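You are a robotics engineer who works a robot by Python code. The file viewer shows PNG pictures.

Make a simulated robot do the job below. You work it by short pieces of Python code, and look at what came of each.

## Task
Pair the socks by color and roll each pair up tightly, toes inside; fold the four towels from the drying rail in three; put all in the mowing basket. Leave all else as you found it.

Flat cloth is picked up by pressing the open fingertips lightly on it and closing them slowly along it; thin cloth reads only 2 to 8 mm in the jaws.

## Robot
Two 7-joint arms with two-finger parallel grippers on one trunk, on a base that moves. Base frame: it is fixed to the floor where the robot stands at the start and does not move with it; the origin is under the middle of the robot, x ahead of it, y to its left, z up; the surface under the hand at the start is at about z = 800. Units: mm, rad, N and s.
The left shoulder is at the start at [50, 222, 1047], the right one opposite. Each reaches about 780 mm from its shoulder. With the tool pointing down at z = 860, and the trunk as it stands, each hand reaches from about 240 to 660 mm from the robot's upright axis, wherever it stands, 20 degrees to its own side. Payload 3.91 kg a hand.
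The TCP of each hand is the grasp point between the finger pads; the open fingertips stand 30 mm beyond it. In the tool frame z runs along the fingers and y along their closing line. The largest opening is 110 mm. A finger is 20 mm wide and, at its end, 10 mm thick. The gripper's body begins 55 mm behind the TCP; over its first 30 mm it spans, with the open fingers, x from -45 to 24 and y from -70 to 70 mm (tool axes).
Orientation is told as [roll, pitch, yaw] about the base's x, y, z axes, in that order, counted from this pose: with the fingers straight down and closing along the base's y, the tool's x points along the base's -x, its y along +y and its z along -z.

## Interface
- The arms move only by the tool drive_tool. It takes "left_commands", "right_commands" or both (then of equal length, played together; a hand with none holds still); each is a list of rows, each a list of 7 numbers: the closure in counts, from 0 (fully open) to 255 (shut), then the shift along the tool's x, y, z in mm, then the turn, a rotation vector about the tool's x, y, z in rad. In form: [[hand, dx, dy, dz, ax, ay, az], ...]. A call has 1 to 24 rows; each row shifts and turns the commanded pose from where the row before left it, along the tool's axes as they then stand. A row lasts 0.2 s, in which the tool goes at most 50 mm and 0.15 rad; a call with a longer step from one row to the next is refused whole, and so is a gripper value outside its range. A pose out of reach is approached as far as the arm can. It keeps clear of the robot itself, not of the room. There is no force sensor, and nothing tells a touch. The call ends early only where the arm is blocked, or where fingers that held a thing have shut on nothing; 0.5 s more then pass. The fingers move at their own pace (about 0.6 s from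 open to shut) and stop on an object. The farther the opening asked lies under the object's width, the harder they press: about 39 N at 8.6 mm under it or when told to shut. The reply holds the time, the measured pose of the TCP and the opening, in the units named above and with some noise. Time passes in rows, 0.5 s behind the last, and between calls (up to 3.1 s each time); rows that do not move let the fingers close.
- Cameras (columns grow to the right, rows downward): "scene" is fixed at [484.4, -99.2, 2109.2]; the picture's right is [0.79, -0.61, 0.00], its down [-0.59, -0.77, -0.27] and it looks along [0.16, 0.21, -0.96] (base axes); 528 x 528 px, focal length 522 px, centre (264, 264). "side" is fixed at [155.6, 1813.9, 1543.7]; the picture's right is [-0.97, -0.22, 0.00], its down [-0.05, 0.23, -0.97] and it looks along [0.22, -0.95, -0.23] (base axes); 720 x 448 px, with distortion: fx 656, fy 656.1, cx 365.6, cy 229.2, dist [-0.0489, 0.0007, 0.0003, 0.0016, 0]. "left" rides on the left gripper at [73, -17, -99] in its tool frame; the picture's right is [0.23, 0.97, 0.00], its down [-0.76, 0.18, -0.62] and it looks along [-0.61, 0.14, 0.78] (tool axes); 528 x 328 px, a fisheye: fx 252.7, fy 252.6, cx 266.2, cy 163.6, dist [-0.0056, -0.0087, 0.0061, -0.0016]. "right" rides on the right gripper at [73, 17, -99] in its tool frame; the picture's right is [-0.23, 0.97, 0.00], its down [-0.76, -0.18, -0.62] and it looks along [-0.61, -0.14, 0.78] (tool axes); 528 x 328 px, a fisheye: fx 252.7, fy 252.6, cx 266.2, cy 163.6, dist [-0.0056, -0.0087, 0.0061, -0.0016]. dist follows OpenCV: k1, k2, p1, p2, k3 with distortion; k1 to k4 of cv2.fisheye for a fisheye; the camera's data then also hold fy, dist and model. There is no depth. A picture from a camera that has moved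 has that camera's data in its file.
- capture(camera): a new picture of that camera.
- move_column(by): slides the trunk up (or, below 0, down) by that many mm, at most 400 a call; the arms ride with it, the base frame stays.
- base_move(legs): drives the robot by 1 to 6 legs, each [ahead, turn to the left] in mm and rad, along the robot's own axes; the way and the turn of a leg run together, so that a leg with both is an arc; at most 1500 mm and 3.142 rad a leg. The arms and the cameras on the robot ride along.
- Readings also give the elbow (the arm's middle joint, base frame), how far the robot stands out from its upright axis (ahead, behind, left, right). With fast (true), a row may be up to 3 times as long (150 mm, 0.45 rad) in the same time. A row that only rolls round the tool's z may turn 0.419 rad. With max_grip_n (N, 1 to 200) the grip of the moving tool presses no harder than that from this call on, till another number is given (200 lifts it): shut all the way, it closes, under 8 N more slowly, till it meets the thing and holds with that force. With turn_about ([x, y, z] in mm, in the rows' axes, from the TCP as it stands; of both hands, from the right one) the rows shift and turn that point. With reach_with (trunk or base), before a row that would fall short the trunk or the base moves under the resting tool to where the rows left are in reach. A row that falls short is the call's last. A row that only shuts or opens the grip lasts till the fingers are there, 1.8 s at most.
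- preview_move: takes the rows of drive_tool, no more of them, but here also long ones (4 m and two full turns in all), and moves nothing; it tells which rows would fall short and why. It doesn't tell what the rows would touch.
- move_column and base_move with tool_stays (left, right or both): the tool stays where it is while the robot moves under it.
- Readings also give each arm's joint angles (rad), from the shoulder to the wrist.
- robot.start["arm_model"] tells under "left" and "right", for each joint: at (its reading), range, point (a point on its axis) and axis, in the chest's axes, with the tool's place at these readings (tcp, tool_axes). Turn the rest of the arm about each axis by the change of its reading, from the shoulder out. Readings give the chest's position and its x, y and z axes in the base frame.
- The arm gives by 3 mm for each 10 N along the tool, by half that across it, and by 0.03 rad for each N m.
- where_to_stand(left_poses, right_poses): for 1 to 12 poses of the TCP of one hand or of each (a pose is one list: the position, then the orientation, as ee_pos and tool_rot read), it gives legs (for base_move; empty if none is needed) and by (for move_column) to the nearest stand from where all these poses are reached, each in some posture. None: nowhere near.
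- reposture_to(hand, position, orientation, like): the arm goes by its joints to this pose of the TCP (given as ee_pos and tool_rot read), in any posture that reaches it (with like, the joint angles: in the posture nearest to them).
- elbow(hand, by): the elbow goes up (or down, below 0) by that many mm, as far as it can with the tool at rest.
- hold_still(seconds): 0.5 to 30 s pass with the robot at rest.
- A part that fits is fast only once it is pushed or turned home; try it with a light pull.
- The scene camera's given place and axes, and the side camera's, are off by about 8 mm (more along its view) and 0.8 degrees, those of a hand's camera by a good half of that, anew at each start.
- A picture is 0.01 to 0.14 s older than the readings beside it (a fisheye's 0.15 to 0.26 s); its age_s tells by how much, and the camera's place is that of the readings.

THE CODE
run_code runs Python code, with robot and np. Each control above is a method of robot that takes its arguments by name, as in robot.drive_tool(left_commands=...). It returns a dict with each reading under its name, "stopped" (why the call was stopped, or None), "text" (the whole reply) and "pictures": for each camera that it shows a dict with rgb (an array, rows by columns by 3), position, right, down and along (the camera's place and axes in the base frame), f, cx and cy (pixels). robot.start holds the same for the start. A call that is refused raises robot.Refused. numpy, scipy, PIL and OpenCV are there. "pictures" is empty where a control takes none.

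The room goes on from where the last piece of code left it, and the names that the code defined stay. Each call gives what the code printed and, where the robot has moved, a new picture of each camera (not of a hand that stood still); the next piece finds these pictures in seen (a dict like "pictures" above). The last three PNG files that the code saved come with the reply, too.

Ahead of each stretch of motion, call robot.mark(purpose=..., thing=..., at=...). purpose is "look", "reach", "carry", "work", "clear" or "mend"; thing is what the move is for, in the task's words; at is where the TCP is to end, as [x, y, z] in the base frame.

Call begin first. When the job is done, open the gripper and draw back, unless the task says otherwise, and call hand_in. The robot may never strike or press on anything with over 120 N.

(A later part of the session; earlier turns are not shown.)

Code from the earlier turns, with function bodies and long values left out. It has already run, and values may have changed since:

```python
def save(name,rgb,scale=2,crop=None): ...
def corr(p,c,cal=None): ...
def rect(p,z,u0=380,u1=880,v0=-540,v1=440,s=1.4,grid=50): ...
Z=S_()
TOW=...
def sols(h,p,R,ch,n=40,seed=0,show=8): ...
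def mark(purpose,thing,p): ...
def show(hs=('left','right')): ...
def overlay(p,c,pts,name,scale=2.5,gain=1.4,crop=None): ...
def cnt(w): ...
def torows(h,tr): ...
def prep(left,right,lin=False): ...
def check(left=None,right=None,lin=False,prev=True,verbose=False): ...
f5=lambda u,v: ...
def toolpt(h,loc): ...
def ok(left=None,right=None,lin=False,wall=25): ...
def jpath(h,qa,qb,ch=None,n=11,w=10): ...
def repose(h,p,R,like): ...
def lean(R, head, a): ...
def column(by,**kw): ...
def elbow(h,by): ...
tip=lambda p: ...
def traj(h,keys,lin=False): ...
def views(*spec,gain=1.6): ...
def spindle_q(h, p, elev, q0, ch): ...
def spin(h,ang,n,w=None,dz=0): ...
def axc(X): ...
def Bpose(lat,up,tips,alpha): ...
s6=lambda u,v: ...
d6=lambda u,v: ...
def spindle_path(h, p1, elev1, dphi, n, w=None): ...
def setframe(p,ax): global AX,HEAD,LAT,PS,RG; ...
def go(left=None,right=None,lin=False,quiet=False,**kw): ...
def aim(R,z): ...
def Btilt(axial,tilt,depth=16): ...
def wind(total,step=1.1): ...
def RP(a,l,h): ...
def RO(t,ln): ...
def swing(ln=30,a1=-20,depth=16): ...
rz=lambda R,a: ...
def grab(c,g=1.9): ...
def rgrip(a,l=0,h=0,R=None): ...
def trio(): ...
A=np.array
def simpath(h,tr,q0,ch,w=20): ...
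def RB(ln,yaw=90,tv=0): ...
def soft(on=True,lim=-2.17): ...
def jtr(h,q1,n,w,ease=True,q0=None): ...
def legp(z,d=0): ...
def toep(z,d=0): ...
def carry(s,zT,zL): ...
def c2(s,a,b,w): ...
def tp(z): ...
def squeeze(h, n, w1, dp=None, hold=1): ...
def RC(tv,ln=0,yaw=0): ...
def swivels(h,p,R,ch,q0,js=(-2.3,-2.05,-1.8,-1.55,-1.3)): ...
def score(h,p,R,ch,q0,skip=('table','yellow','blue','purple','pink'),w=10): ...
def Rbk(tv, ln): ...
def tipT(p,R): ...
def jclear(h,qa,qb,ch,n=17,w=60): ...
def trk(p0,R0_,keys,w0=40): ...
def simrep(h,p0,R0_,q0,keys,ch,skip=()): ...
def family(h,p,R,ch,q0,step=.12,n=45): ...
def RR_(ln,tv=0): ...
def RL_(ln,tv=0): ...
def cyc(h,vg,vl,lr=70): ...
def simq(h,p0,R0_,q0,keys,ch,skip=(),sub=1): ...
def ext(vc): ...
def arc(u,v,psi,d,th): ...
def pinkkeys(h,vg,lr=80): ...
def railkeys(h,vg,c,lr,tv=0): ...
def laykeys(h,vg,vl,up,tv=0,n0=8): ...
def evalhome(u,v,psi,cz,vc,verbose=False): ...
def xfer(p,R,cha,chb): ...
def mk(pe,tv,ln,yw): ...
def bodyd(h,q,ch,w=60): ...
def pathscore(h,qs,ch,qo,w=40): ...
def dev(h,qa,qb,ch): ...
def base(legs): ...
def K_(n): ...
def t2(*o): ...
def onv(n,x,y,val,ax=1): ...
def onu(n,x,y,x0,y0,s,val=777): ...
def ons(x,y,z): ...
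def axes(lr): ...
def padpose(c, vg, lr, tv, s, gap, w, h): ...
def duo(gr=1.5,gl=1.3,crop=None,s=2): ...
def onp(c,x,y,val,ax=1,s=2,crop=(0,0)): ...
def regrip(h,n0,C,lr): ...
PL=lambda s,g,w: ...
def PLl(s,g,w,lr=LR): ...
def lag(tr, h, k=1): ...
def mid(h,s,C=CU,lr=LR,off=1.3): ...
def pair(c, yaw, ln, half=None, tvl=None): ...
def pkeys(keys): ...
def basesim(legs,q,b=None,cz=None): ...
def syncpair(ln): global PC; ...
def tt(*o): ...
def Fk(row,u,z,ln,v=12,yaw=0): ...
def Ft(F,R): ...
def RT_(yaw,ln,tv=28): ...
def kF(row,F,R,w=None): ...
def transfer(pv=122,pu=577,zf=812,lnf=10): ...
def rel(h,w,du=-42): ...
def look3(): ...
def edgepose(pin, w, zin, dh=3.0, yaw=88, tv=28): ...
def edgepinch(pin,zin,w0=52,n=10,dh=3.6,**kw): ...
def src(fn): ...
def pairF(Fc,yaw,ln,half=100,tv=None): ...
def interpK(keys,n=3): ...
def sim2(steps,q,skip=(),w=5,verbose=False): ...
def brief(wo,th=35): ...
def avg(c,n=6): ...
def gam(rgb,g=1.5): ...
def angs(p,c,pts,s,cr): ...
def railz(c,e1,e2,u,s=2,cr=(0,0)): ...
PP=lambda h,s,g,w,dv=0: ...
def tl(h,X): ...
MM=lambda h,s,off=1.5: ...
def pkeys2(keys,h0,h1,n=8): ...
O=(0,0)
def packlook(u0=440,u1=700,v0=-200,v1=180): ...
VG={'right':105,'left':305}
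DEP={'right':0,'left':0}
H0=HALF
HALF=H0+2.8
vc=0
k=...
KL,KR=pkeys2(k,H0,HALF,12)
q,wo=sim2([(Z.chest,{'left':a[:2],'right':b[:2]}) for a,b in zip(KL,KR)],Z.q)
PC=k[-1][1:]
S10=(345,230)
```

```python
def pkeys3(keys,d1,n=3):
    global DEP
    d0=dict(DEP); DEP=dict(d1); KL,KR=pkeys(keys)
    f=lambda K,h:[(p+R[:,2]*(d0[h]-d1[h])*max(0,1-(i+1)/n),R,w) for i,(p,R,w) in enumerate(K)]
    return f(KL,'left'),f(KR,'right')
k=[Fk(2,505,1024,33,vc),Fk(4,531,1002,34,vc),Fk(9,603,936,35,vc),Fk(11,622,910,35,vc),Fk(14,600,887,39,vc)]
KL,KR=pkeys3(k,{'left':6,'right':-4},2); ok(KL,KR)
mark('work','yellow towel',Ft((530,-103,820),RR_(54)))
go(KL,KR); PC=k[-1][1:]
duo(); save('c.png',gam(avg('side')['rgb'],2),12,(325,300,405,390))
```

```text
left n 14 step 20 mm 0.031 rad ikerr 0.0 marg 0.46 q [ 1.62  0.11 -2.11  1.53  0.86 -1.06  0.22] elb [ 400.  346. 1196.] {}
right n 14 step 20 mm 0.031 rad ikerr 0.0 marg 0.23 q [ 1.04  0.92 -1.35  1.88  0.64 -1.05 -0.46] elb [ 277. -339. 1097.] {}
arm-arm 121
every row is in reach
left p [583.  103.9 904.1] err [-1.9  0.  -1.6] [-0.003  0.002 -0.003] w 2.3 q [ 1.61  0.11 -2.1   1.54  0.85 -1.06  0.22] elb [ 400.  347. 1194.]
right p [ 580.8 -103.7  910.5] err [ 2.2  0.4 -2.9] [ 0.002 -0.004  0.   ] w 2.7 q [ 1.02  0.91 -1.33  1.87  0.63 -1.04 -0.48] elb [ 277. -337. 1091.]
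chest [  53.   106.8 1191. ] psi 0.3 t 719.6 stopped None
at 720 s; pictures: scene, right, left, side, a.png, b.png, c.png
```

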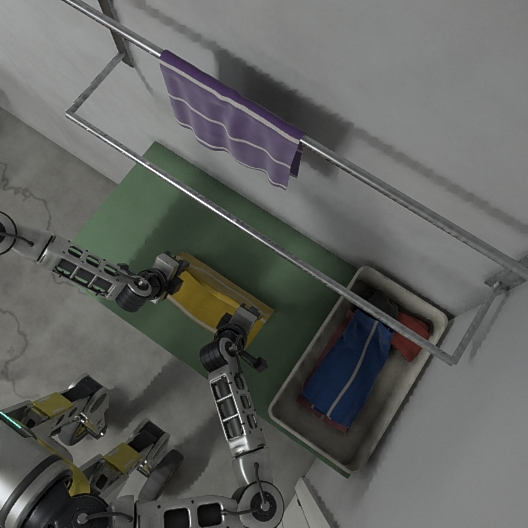

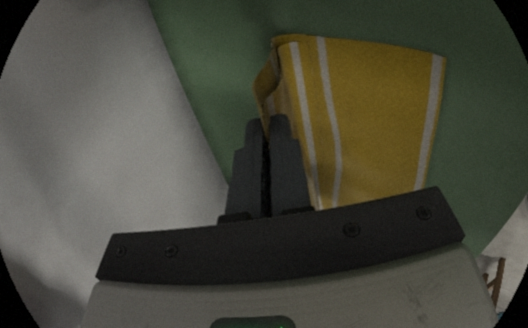

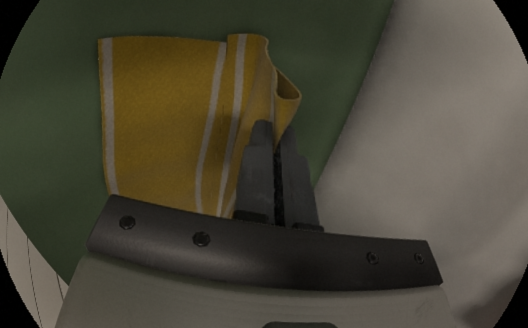

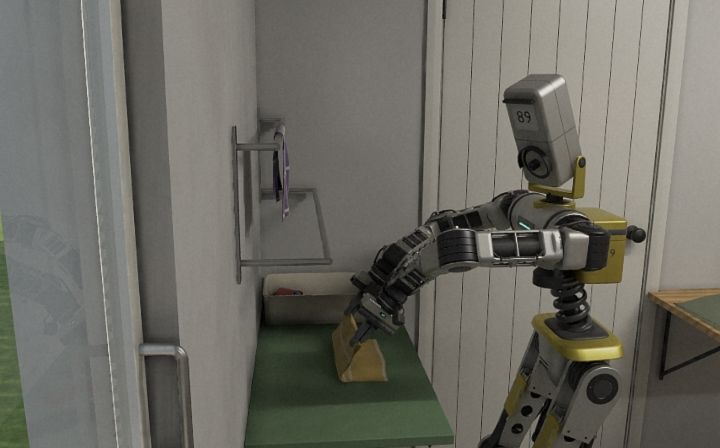

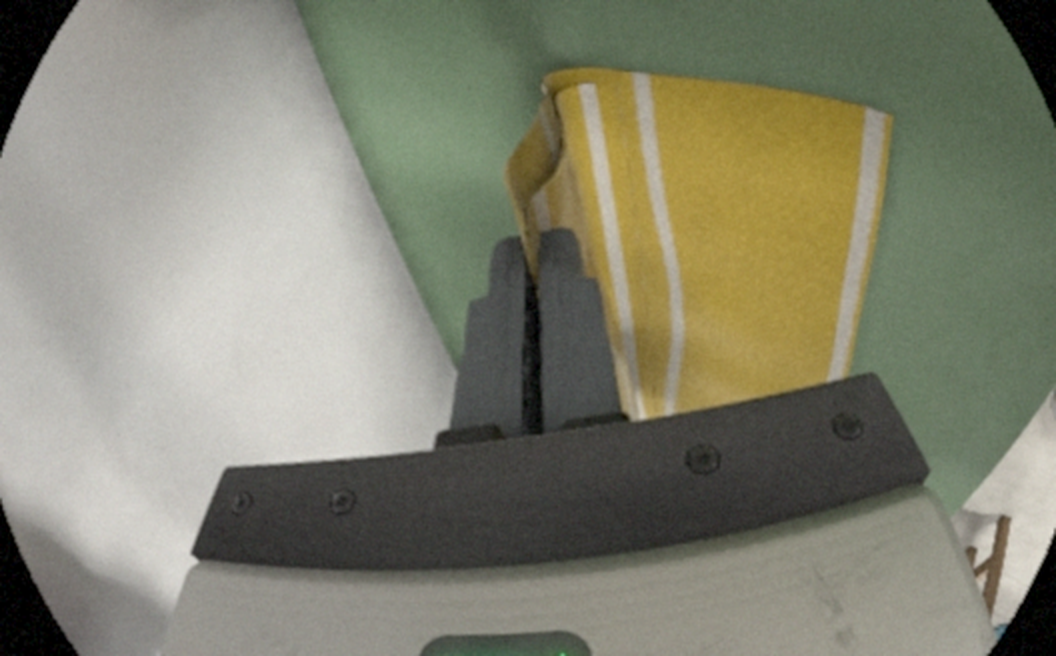

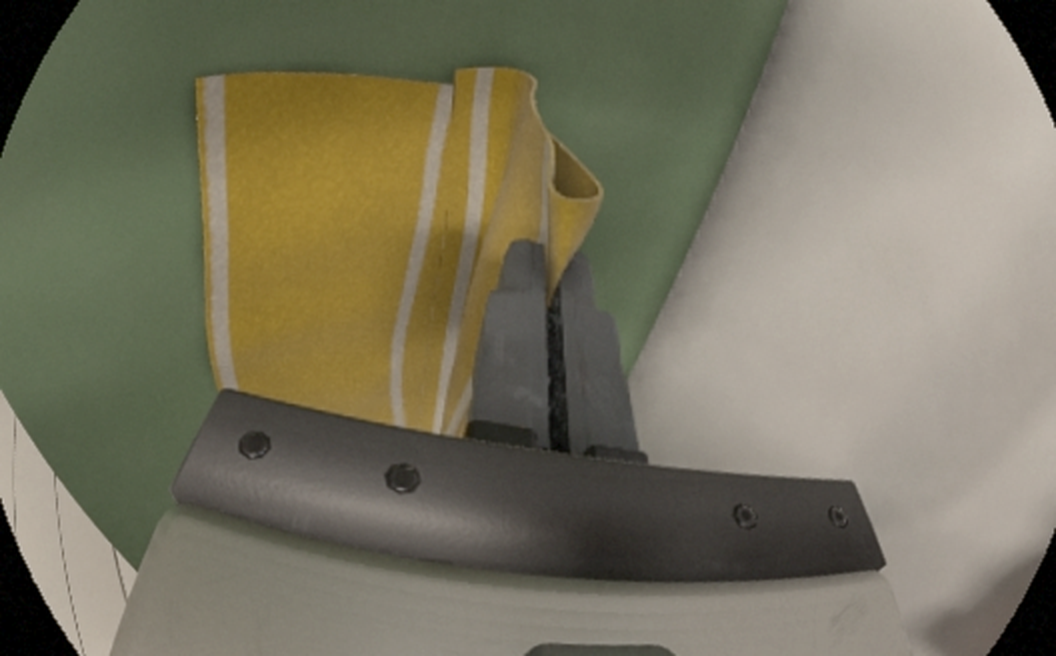

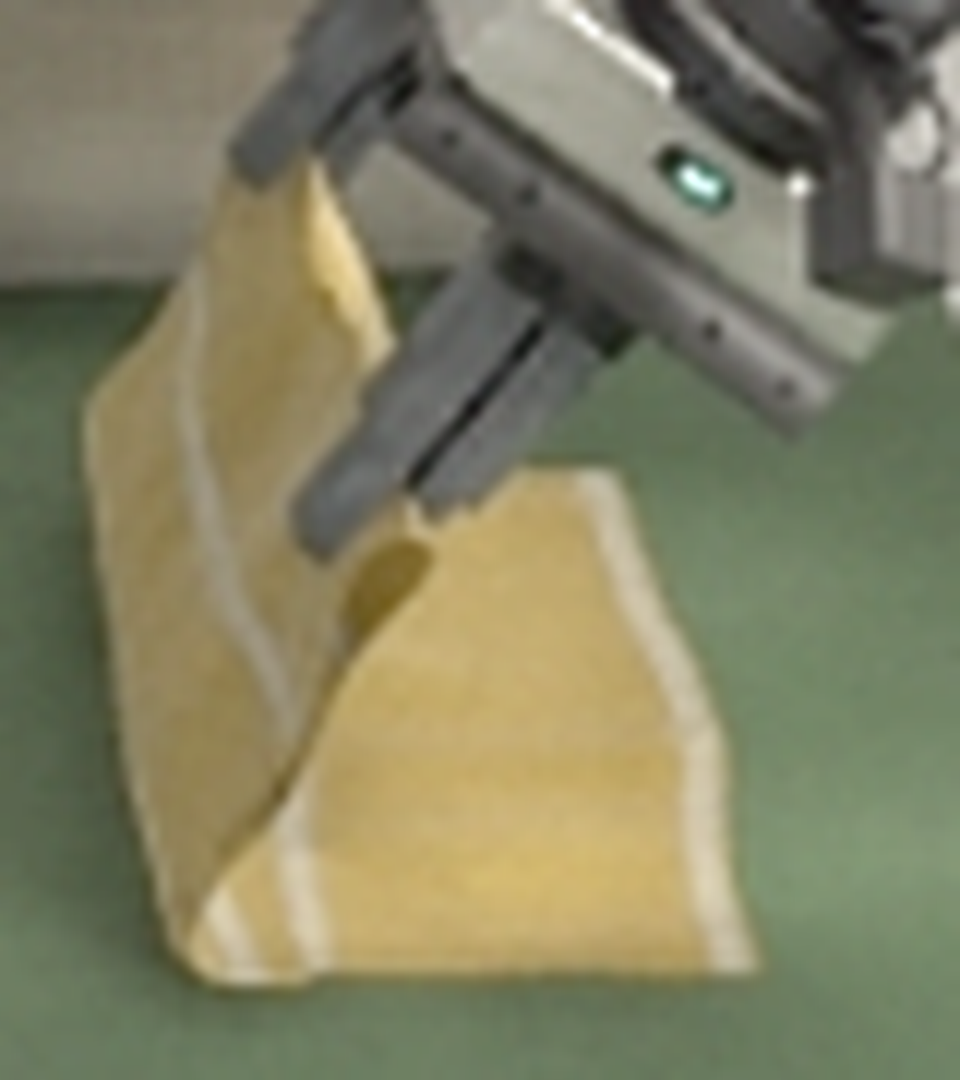

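```python
print('long hem',[onp('right',x,y,802,2) for x,y in((892,116),(872,250),(850,375))],[onp('left',x,y,802,2) for x,y in((196,79),(204,250),(218,385))])
print('s4',[onp('right',x,y,802,2) for x,y in((641,73),(672,270),(671,410))],[onp('left',x,y,802,2) for x,y in((445,86),(410,280),(400,420))])
print('short hem',[onp('right',x,y,804,2) for x,y in((612,85),(642,280))],[onp('left',x,y,804,2) for x,y in((456,70),(440,280))])
print('root',onp('right',545,82,812,2),onp('left',535,88,812,2),onp('side',183,945,150,1,12,(325,300)),onp('side',762,972,148,1,12,(325,300)))
print({h:(Z.p[h]+30*Z.R[h][:,2]).round() for h in VG})
```

```text
long hem [array([ 507.7, -128.8,  802. ]), array([507.7, -75.1, 802. ]), array([502.7,  -6.2, 802. ])] [array([514.2, 146.5, 802. ]), array([512.7,  84.1, 802. ]), array([506.7,  16.4, 802. ])]
s4 [array([ 602.4, -132.4,  802. ]), array([597.8, -36.3, 802. ]), array([602.7,  77.9, 802. ])] [array([607.2, 138.2, 802. ]), array([603.8,  46.6, 802. ]), array([605., -56., 802.])]
short hem [array([ 615.3, -127.4,  804. ]), array([614.4, -26.3, 804. ])] [array([609.5, 145.4, 804. ]), array([619.5,  44. , 804. ])]
root [ 642.6 -131.1  812. ] [643.7 141.5 812. ] [634.3 150.  813.6] [511.9 148.  801.4]
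{'right': array([ 600., -102.,  887.]), 'left': array([602., 104., 881.])}
at 720 s; pictures: none, as the robot has not moved
```

```python
k=[Fk(3,573,861,46,vc,-1),Fk(6,545,835,52,vc,-1),Fk(8,531,823,55,vc,-1),Fk(9,528,820,55,vc,-1)]
KL,KR=pkeys3(k,{'left':2,'right':-1},8); ok(KL,KR)
go(KL,KR); PC=k[-1][1:]
packlook()
```

```text
left n 9 step 14 mm 0.046 rad ikerr 0.0 marg 0.28 q [ 1.41  0.03 -2.28  1.71  0.31 -1.38  0.69] elb [ 394.  325. 1129.] {'table': (13, 9)}
right n 9 step 16 mm 0.046 rad ikerr 0.0 marg 0.48 q [ 0.62  0.98 -1.38  2.03 -0.21 -0.98  0.02] elb [ 214. -351. 1046.] {'table': (14, 9)}
arm-arm 121
every row is in reach
left p [504.9 103.3 834.2] err [-2.  -0.5 -1.9] [ 0.005 -0.    -0.002] w 2.3 q [ 1.36  0.06 -2.24  1.7   0.27 -1.4   0.64] elb [ 391.  331. 1118.]
right p [ 503.2 -103.2  834.8] err [ 2.4  0.6 -3. ] [-0.007 -0.002  0.002] w 2.7 q [ 0.62  0.97 -1.39  2.01 -0.22 -0.97  0.02] elb [ 216. -350. 1044.]
chest [  52.9  106.8 1191.6] psi 0.3 t 722.1 stopped None
at 722 s; pictures: scene, right, left, side, a.png, b.png, c.png
```

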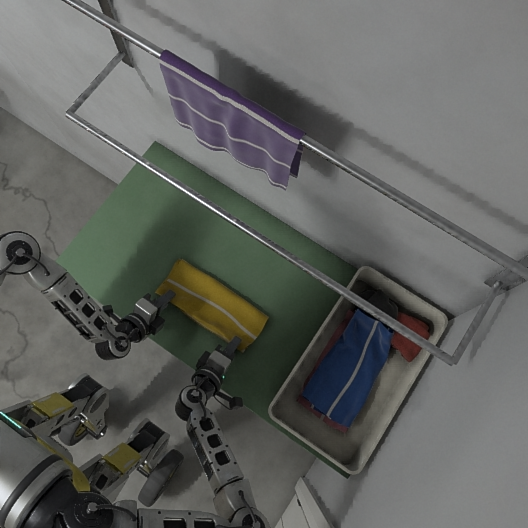

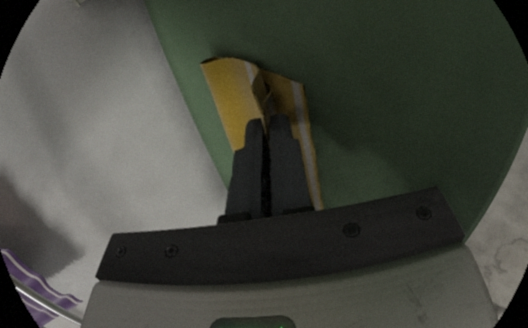

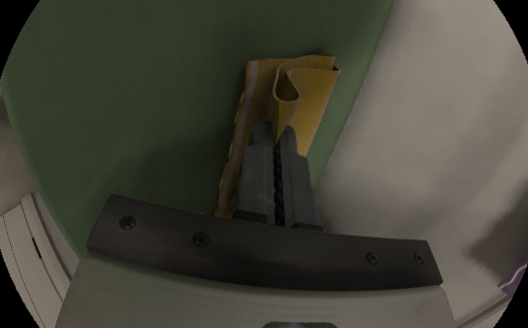

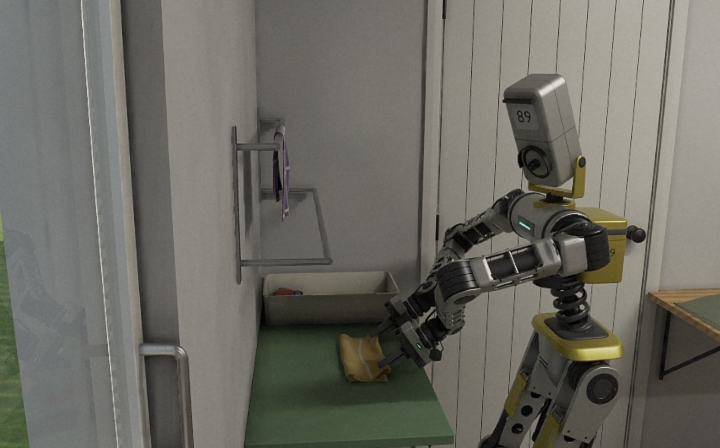

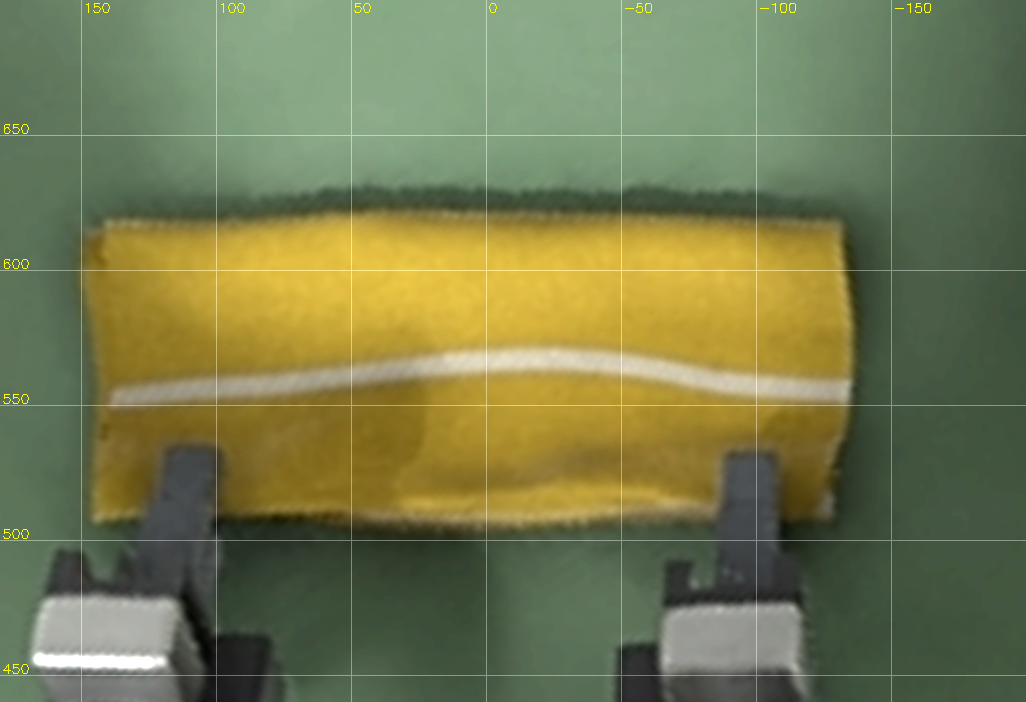

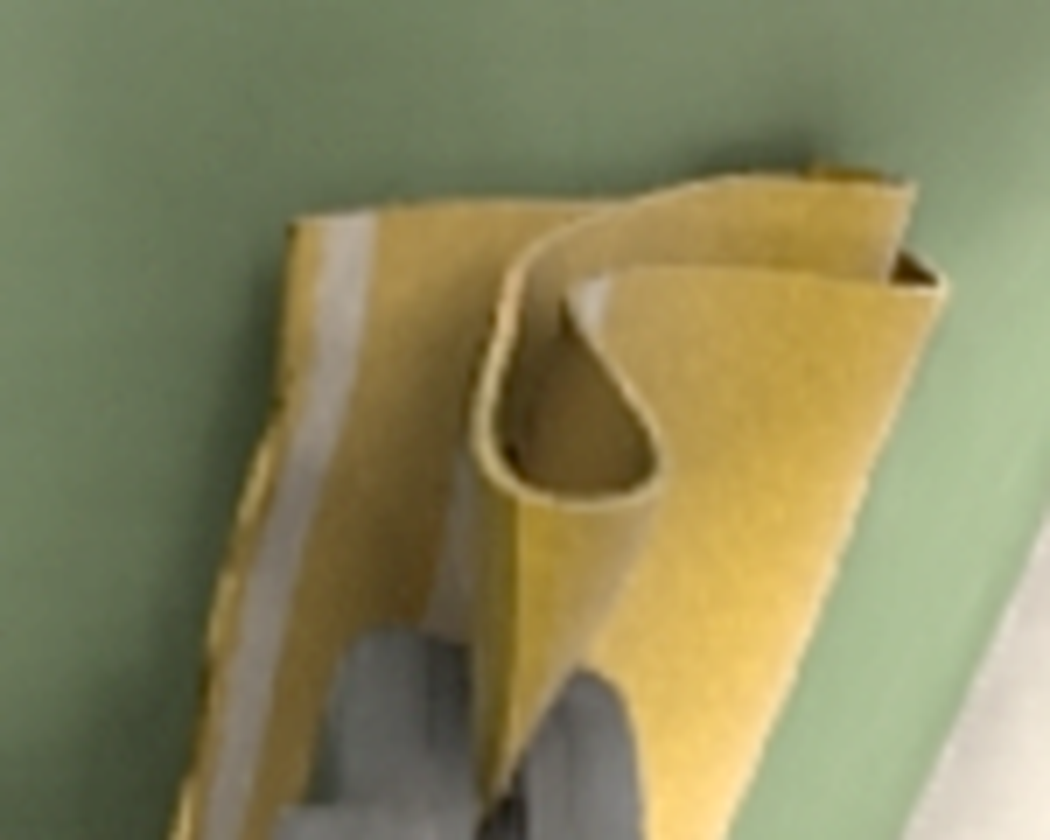

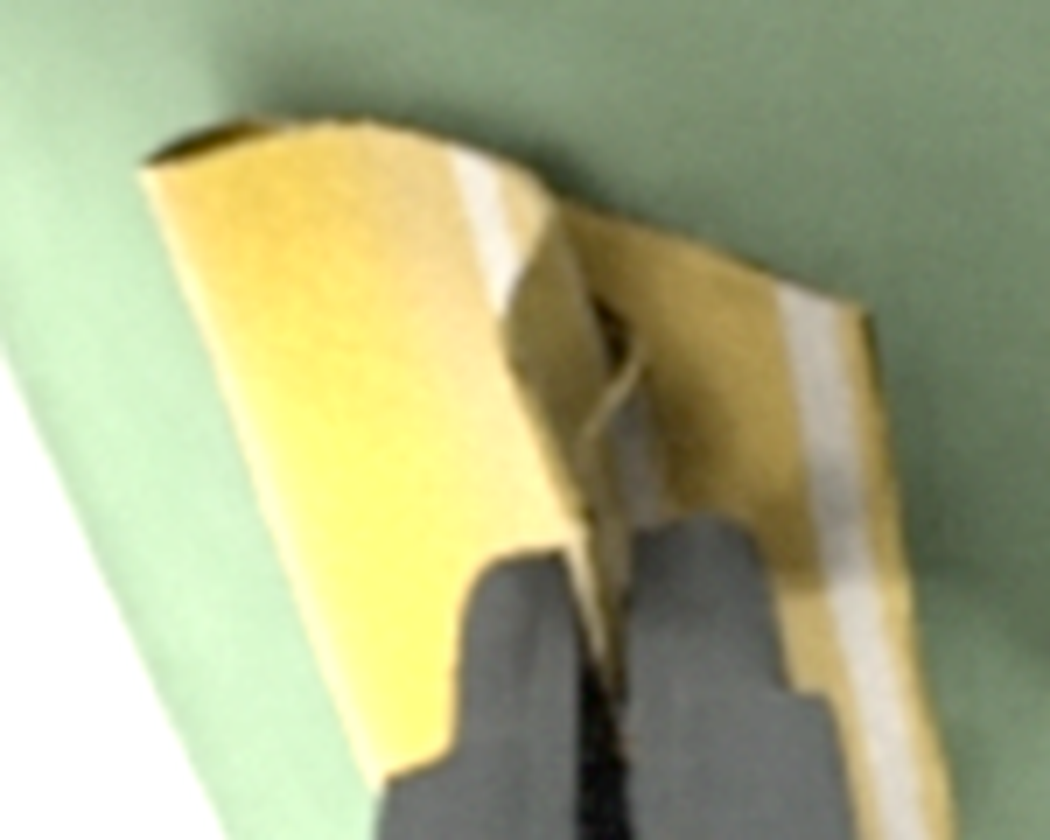

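```python
def rel2(h,w,du,pre):
    s=Z.cp[h].copy(); Z.cp[h]=s+A([-pre,0,0]); k=rel(h,w,du); Z.cp[h]=s
    return [(1,s+A([-pre,0,0]),None,0)]+[(t+1,p,R,ww) for t,p,R,ww in k]
KL=rel2('left',24,-42,2)+[(11,(485,175,985),RL_(60,2),30),(17,(540,170,1220),RL_(72,2),32),(23,(640,152,1425),RL_(80,3),34)]
KR=rel2('right',24,-42,4)+[(10,(472,-72,900),RT_(15,40,8),34),kF(20,(568,132,862),RT_(88,-2),54)]
ok(KL,KR)
TL,TR=traj('left',KL),traj('right',KR); TR=TR+[TR[-1]]*(len(TL)-len(TR))
q,wo=sim2([(Z.chest,{'left':a[:2],'right':b[:2]}) for a,b in zip(TL,TR)],Z.q); print(brief(wo))
```

```text
left n 23 step 44 mm 0.035 rad ikerr 0.1 marg 0.21 q [ 2.32  0.32 -1.72  1.41  0.99 -1.12 -0.32] elb [ 315.  405. 1386.] {'table': (12, 2)}
right n 23 step 27 mm 0.138 rad ikerr 0.1 marg 0.24 q [ 1.28  0.13 -1.65  1.46  0.8  -1.39 -1.67] elb [ 389. -132. 1104.] {'table': (14, 3)}
arm-arm 76
every row is in reach
{'l_m': (np.float64(0.21), 12), 'l_table': (11, 0), 'r_m': (np.float64(0.24), 8), 'r_table': (12, 0)}
at 722 s; pictures: scene, side
```

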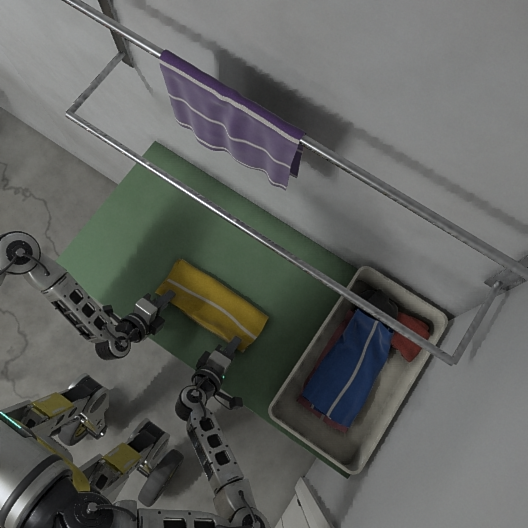

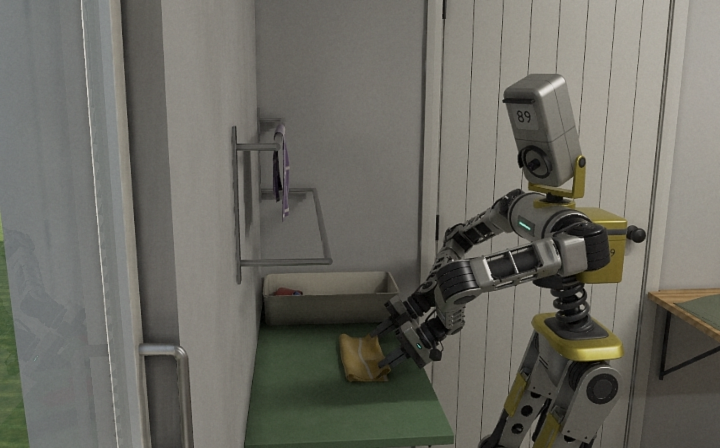

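```python
mark('clear','yellow towel',KR[3][1])
go(TL[:6],TR[:6],quiet=True,max_grip_n=200)
mark('reach','yellow towel',Ft((568,132,805),RT_(88,-2)))
go(TL[6:],TR[6:])
save('a.png',np.clip(rect(corr(avg('right'),'right'),808,440,700,-190,190,2.7,50)*1.3,0,255).astype(np.uint8),1)
save('b.png',gam(avg('side')['rgb'],2),10,(320,290,420,400)); save('c.png',gam(avg('left')['rgb'],1.4),2)
```

```text
left p [ 639.1  150.9 1423.9] err [-0.9 -1.1 -1.1] [ 0.    -0.002 -0.006] w 33.1 q [ 2.3   0.32 -1.69  1.42  0.98 -1.13 -0.32] elb [ 317.  406. 1382.]
right p [556.1 134.2 885. ] err [ 2.2  0.8 -3.5] [-0.002 -0.002  0.002] w 54.3 q [ 1.28  0.12 -1.66  1.44  0.8  -1.38 -1.67] elb [ 389. -130. 1103.]
chest [  52.9  106.9 1190.9] psi 0.3 t 727.8 stopped None
at 728 s; pictures: scene, right, left, side, a.png, b.png, c.png
```

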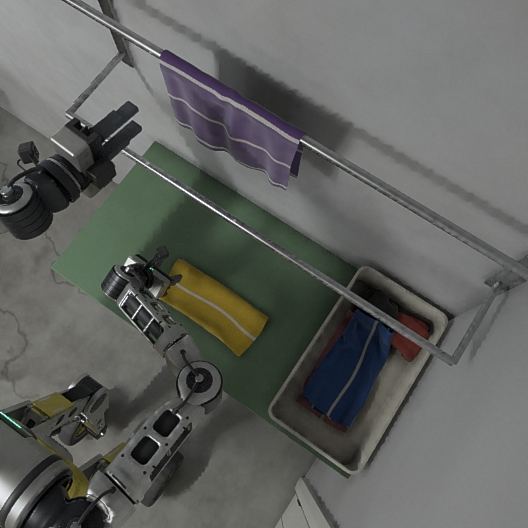

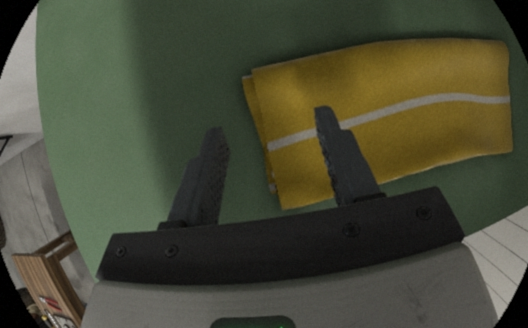

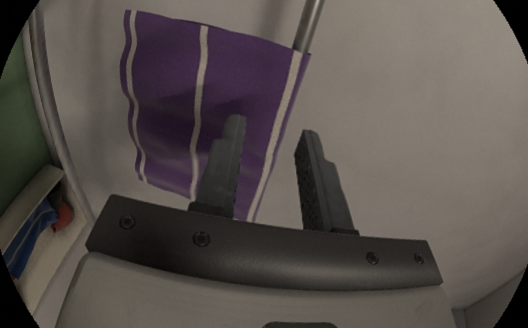

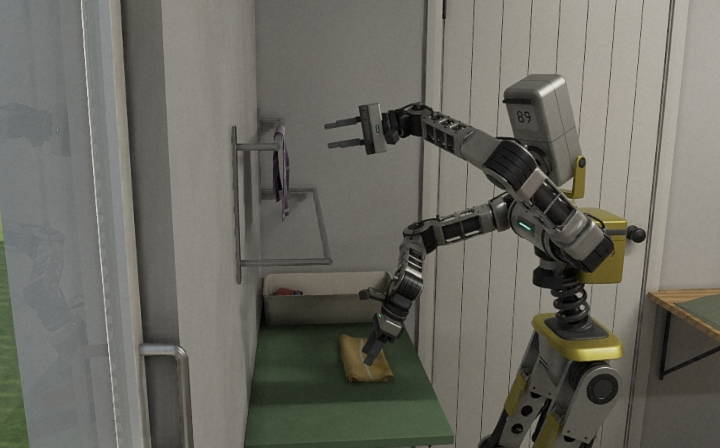

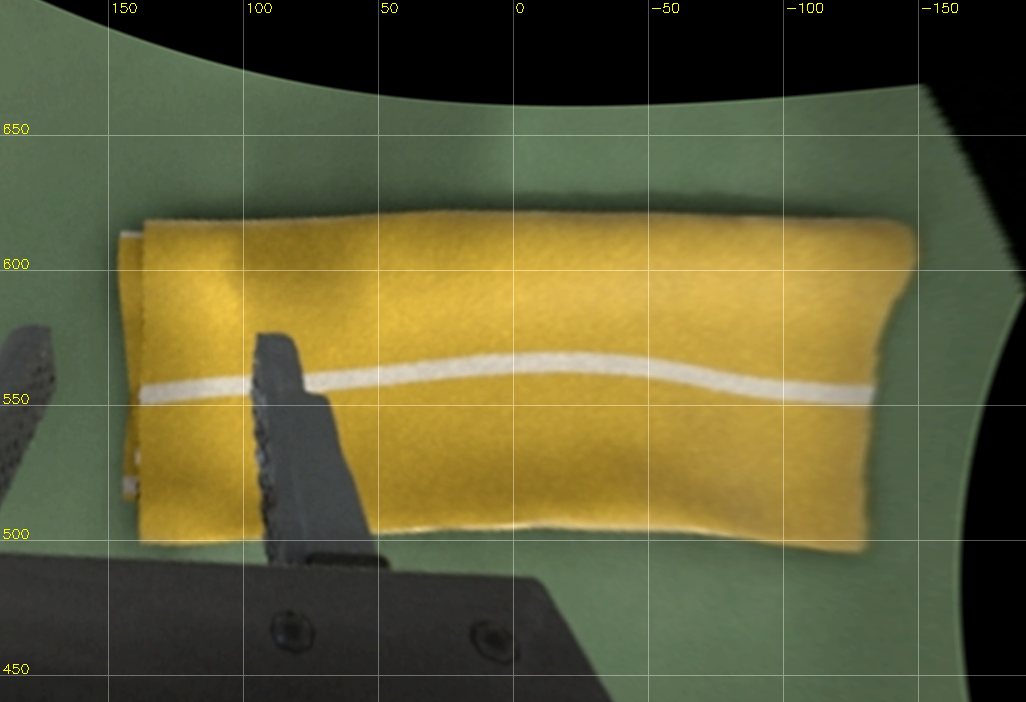

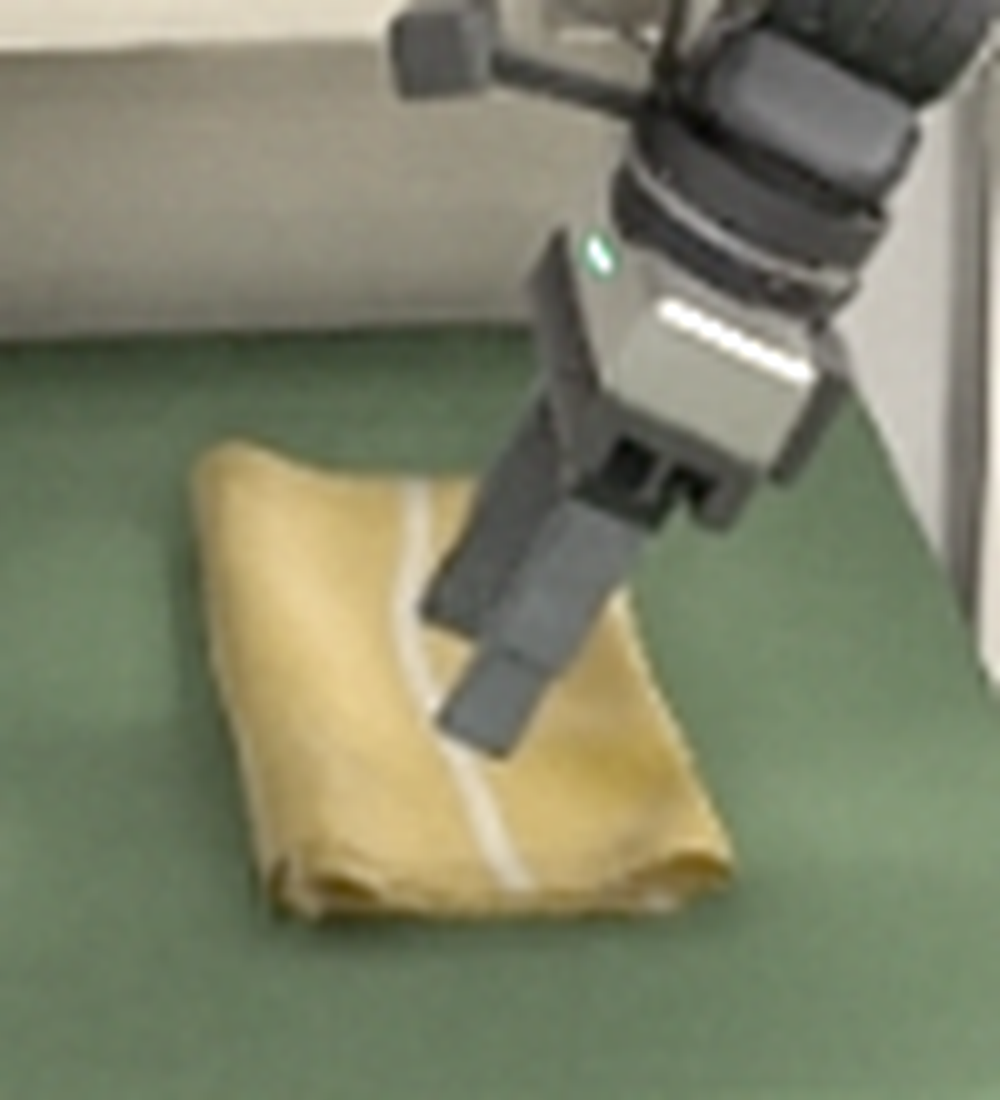

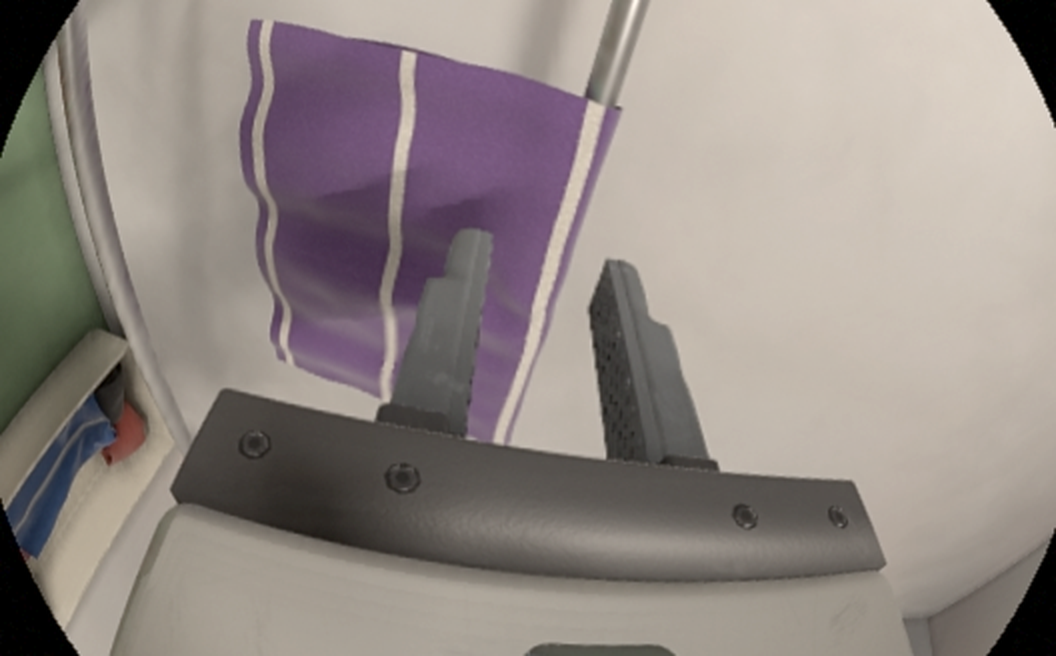

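```python
PIN=(565,100); p,R,w=edgepose(PIN,56,806.2,yaw=89)
go(right=[(3,p+A([0,0,10]),R,56),(5,p,R,56)])
tr=edgepinch((PIN[0],PIN[1]+1),806.0,w0=54,yaw=89)
mark('reach','yellow towel',tr[-1][0])
go(right=tr)
save('a.png',grab('right',1.6),2); save('b.png',gam(avg('side')['rgb'],2),10,(320,300,420,400))
```

```text
right p [554.  129.7 832.5] err [2.6 0.3 1.2] [ 0.003 -0.009  0.001] w 57.0 q [ 1.19  0.11 -1.72  1.36  0.71 -1.28 -1.66] elb [ 380. -126. 1078.]
chest [  52.   106.4 1191.1] psi 0.3 t 729.1 stopped None
right p [553.  110.3 832.5] err [2.  2.6 0.3] [ 0.002 -0.007  0.003] w 8.7 q [ 1.21  0.11 -1.75  1.37  0.72 -1.35 -1.7 ] elb [ 381. -128. 1082.]
chest [  52.3  107.  1190.9] psi 0.3 t 731.7 stopped None
at 732 s; pictures: scene, right, side, a.png, b.png
```

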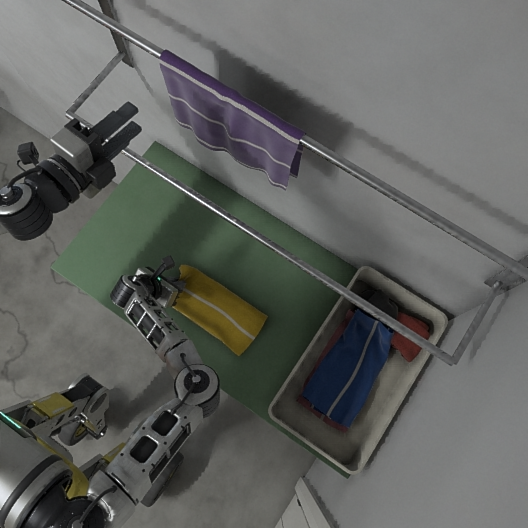

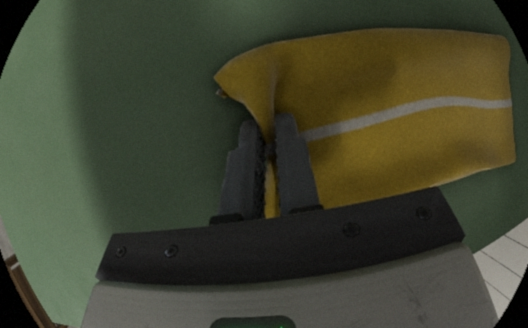

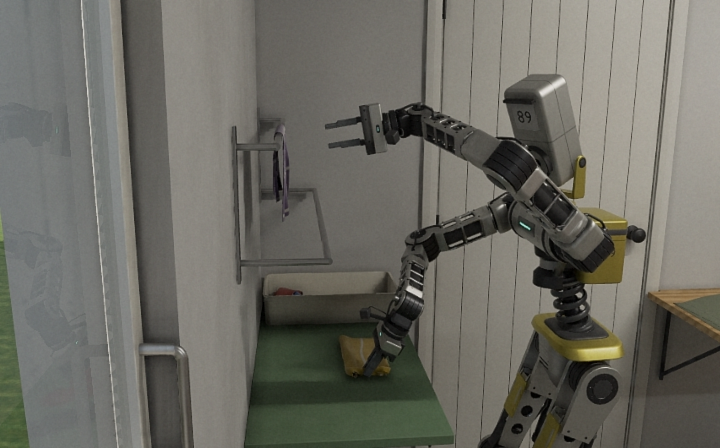

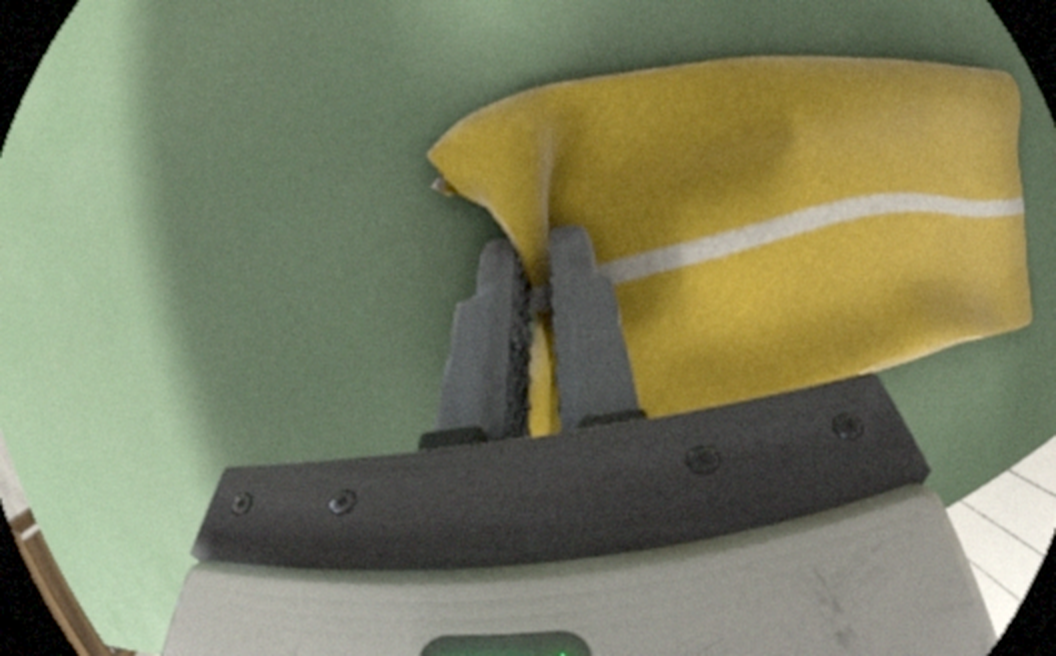

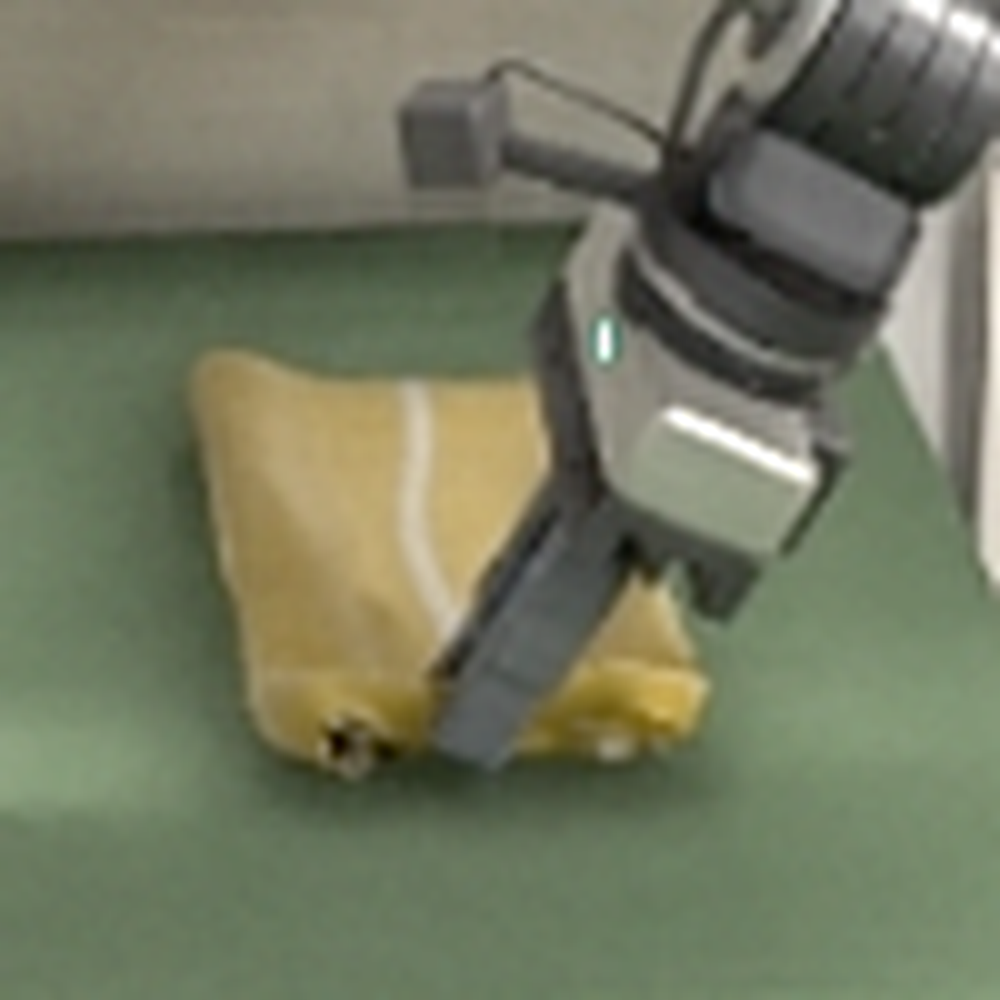

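```python
k1=[kF(3,(565,87,842),RT_(89,-6)),kF(10,(558,-45,985),RT_(77,4)),kF(15,(540,-130,1122),RT_(50,18)),kF(20,(522,-245,1178),RT_(26,29)),kF(25,(512,-345,1170),RT_(17,34)),kF(29,(504,-364,1122),RT_(17,36))]
ok(right=k1,wall=15)
mark('carry','yellow towel',Ft((725,-366,848),RT_(0,30,19)))
go(right=k1)
save('a.png',grab('right',1.6),2); save('b.png',gam(avg('side')['rgb'],2),6,(330,170,470,340)); save('c.png',gam(avg('scene')['rgb'],1.7),7,(270,370,400,490))
```

```text
right n 29 step 35 mm 0.106 rad ikerr 0.0 marg 0.24 q [ 1.56  1.61 -1.24  2.08  1.12 -1.37 -1.23] elb [ 113. -413. 1198.] {'table': (12, 1)}
arm-arm 200
every row is in reach
right p [ 485.4 -353.5 1140.7] err [ 0.4  1.6 -2.7] [ 0.001 -0.006  0.004] w 4.9 q [ 1.48  1.62 -1.18  2.09  1.11 -1.35 -1.22] elb [ 111. -413. 1198.]
chest [  52.9  106.8 1190.6] psi 0.3 t 738.5 stopped None
at 739 s; pictures: scene, right, side, a.png, b.png, c.png
```

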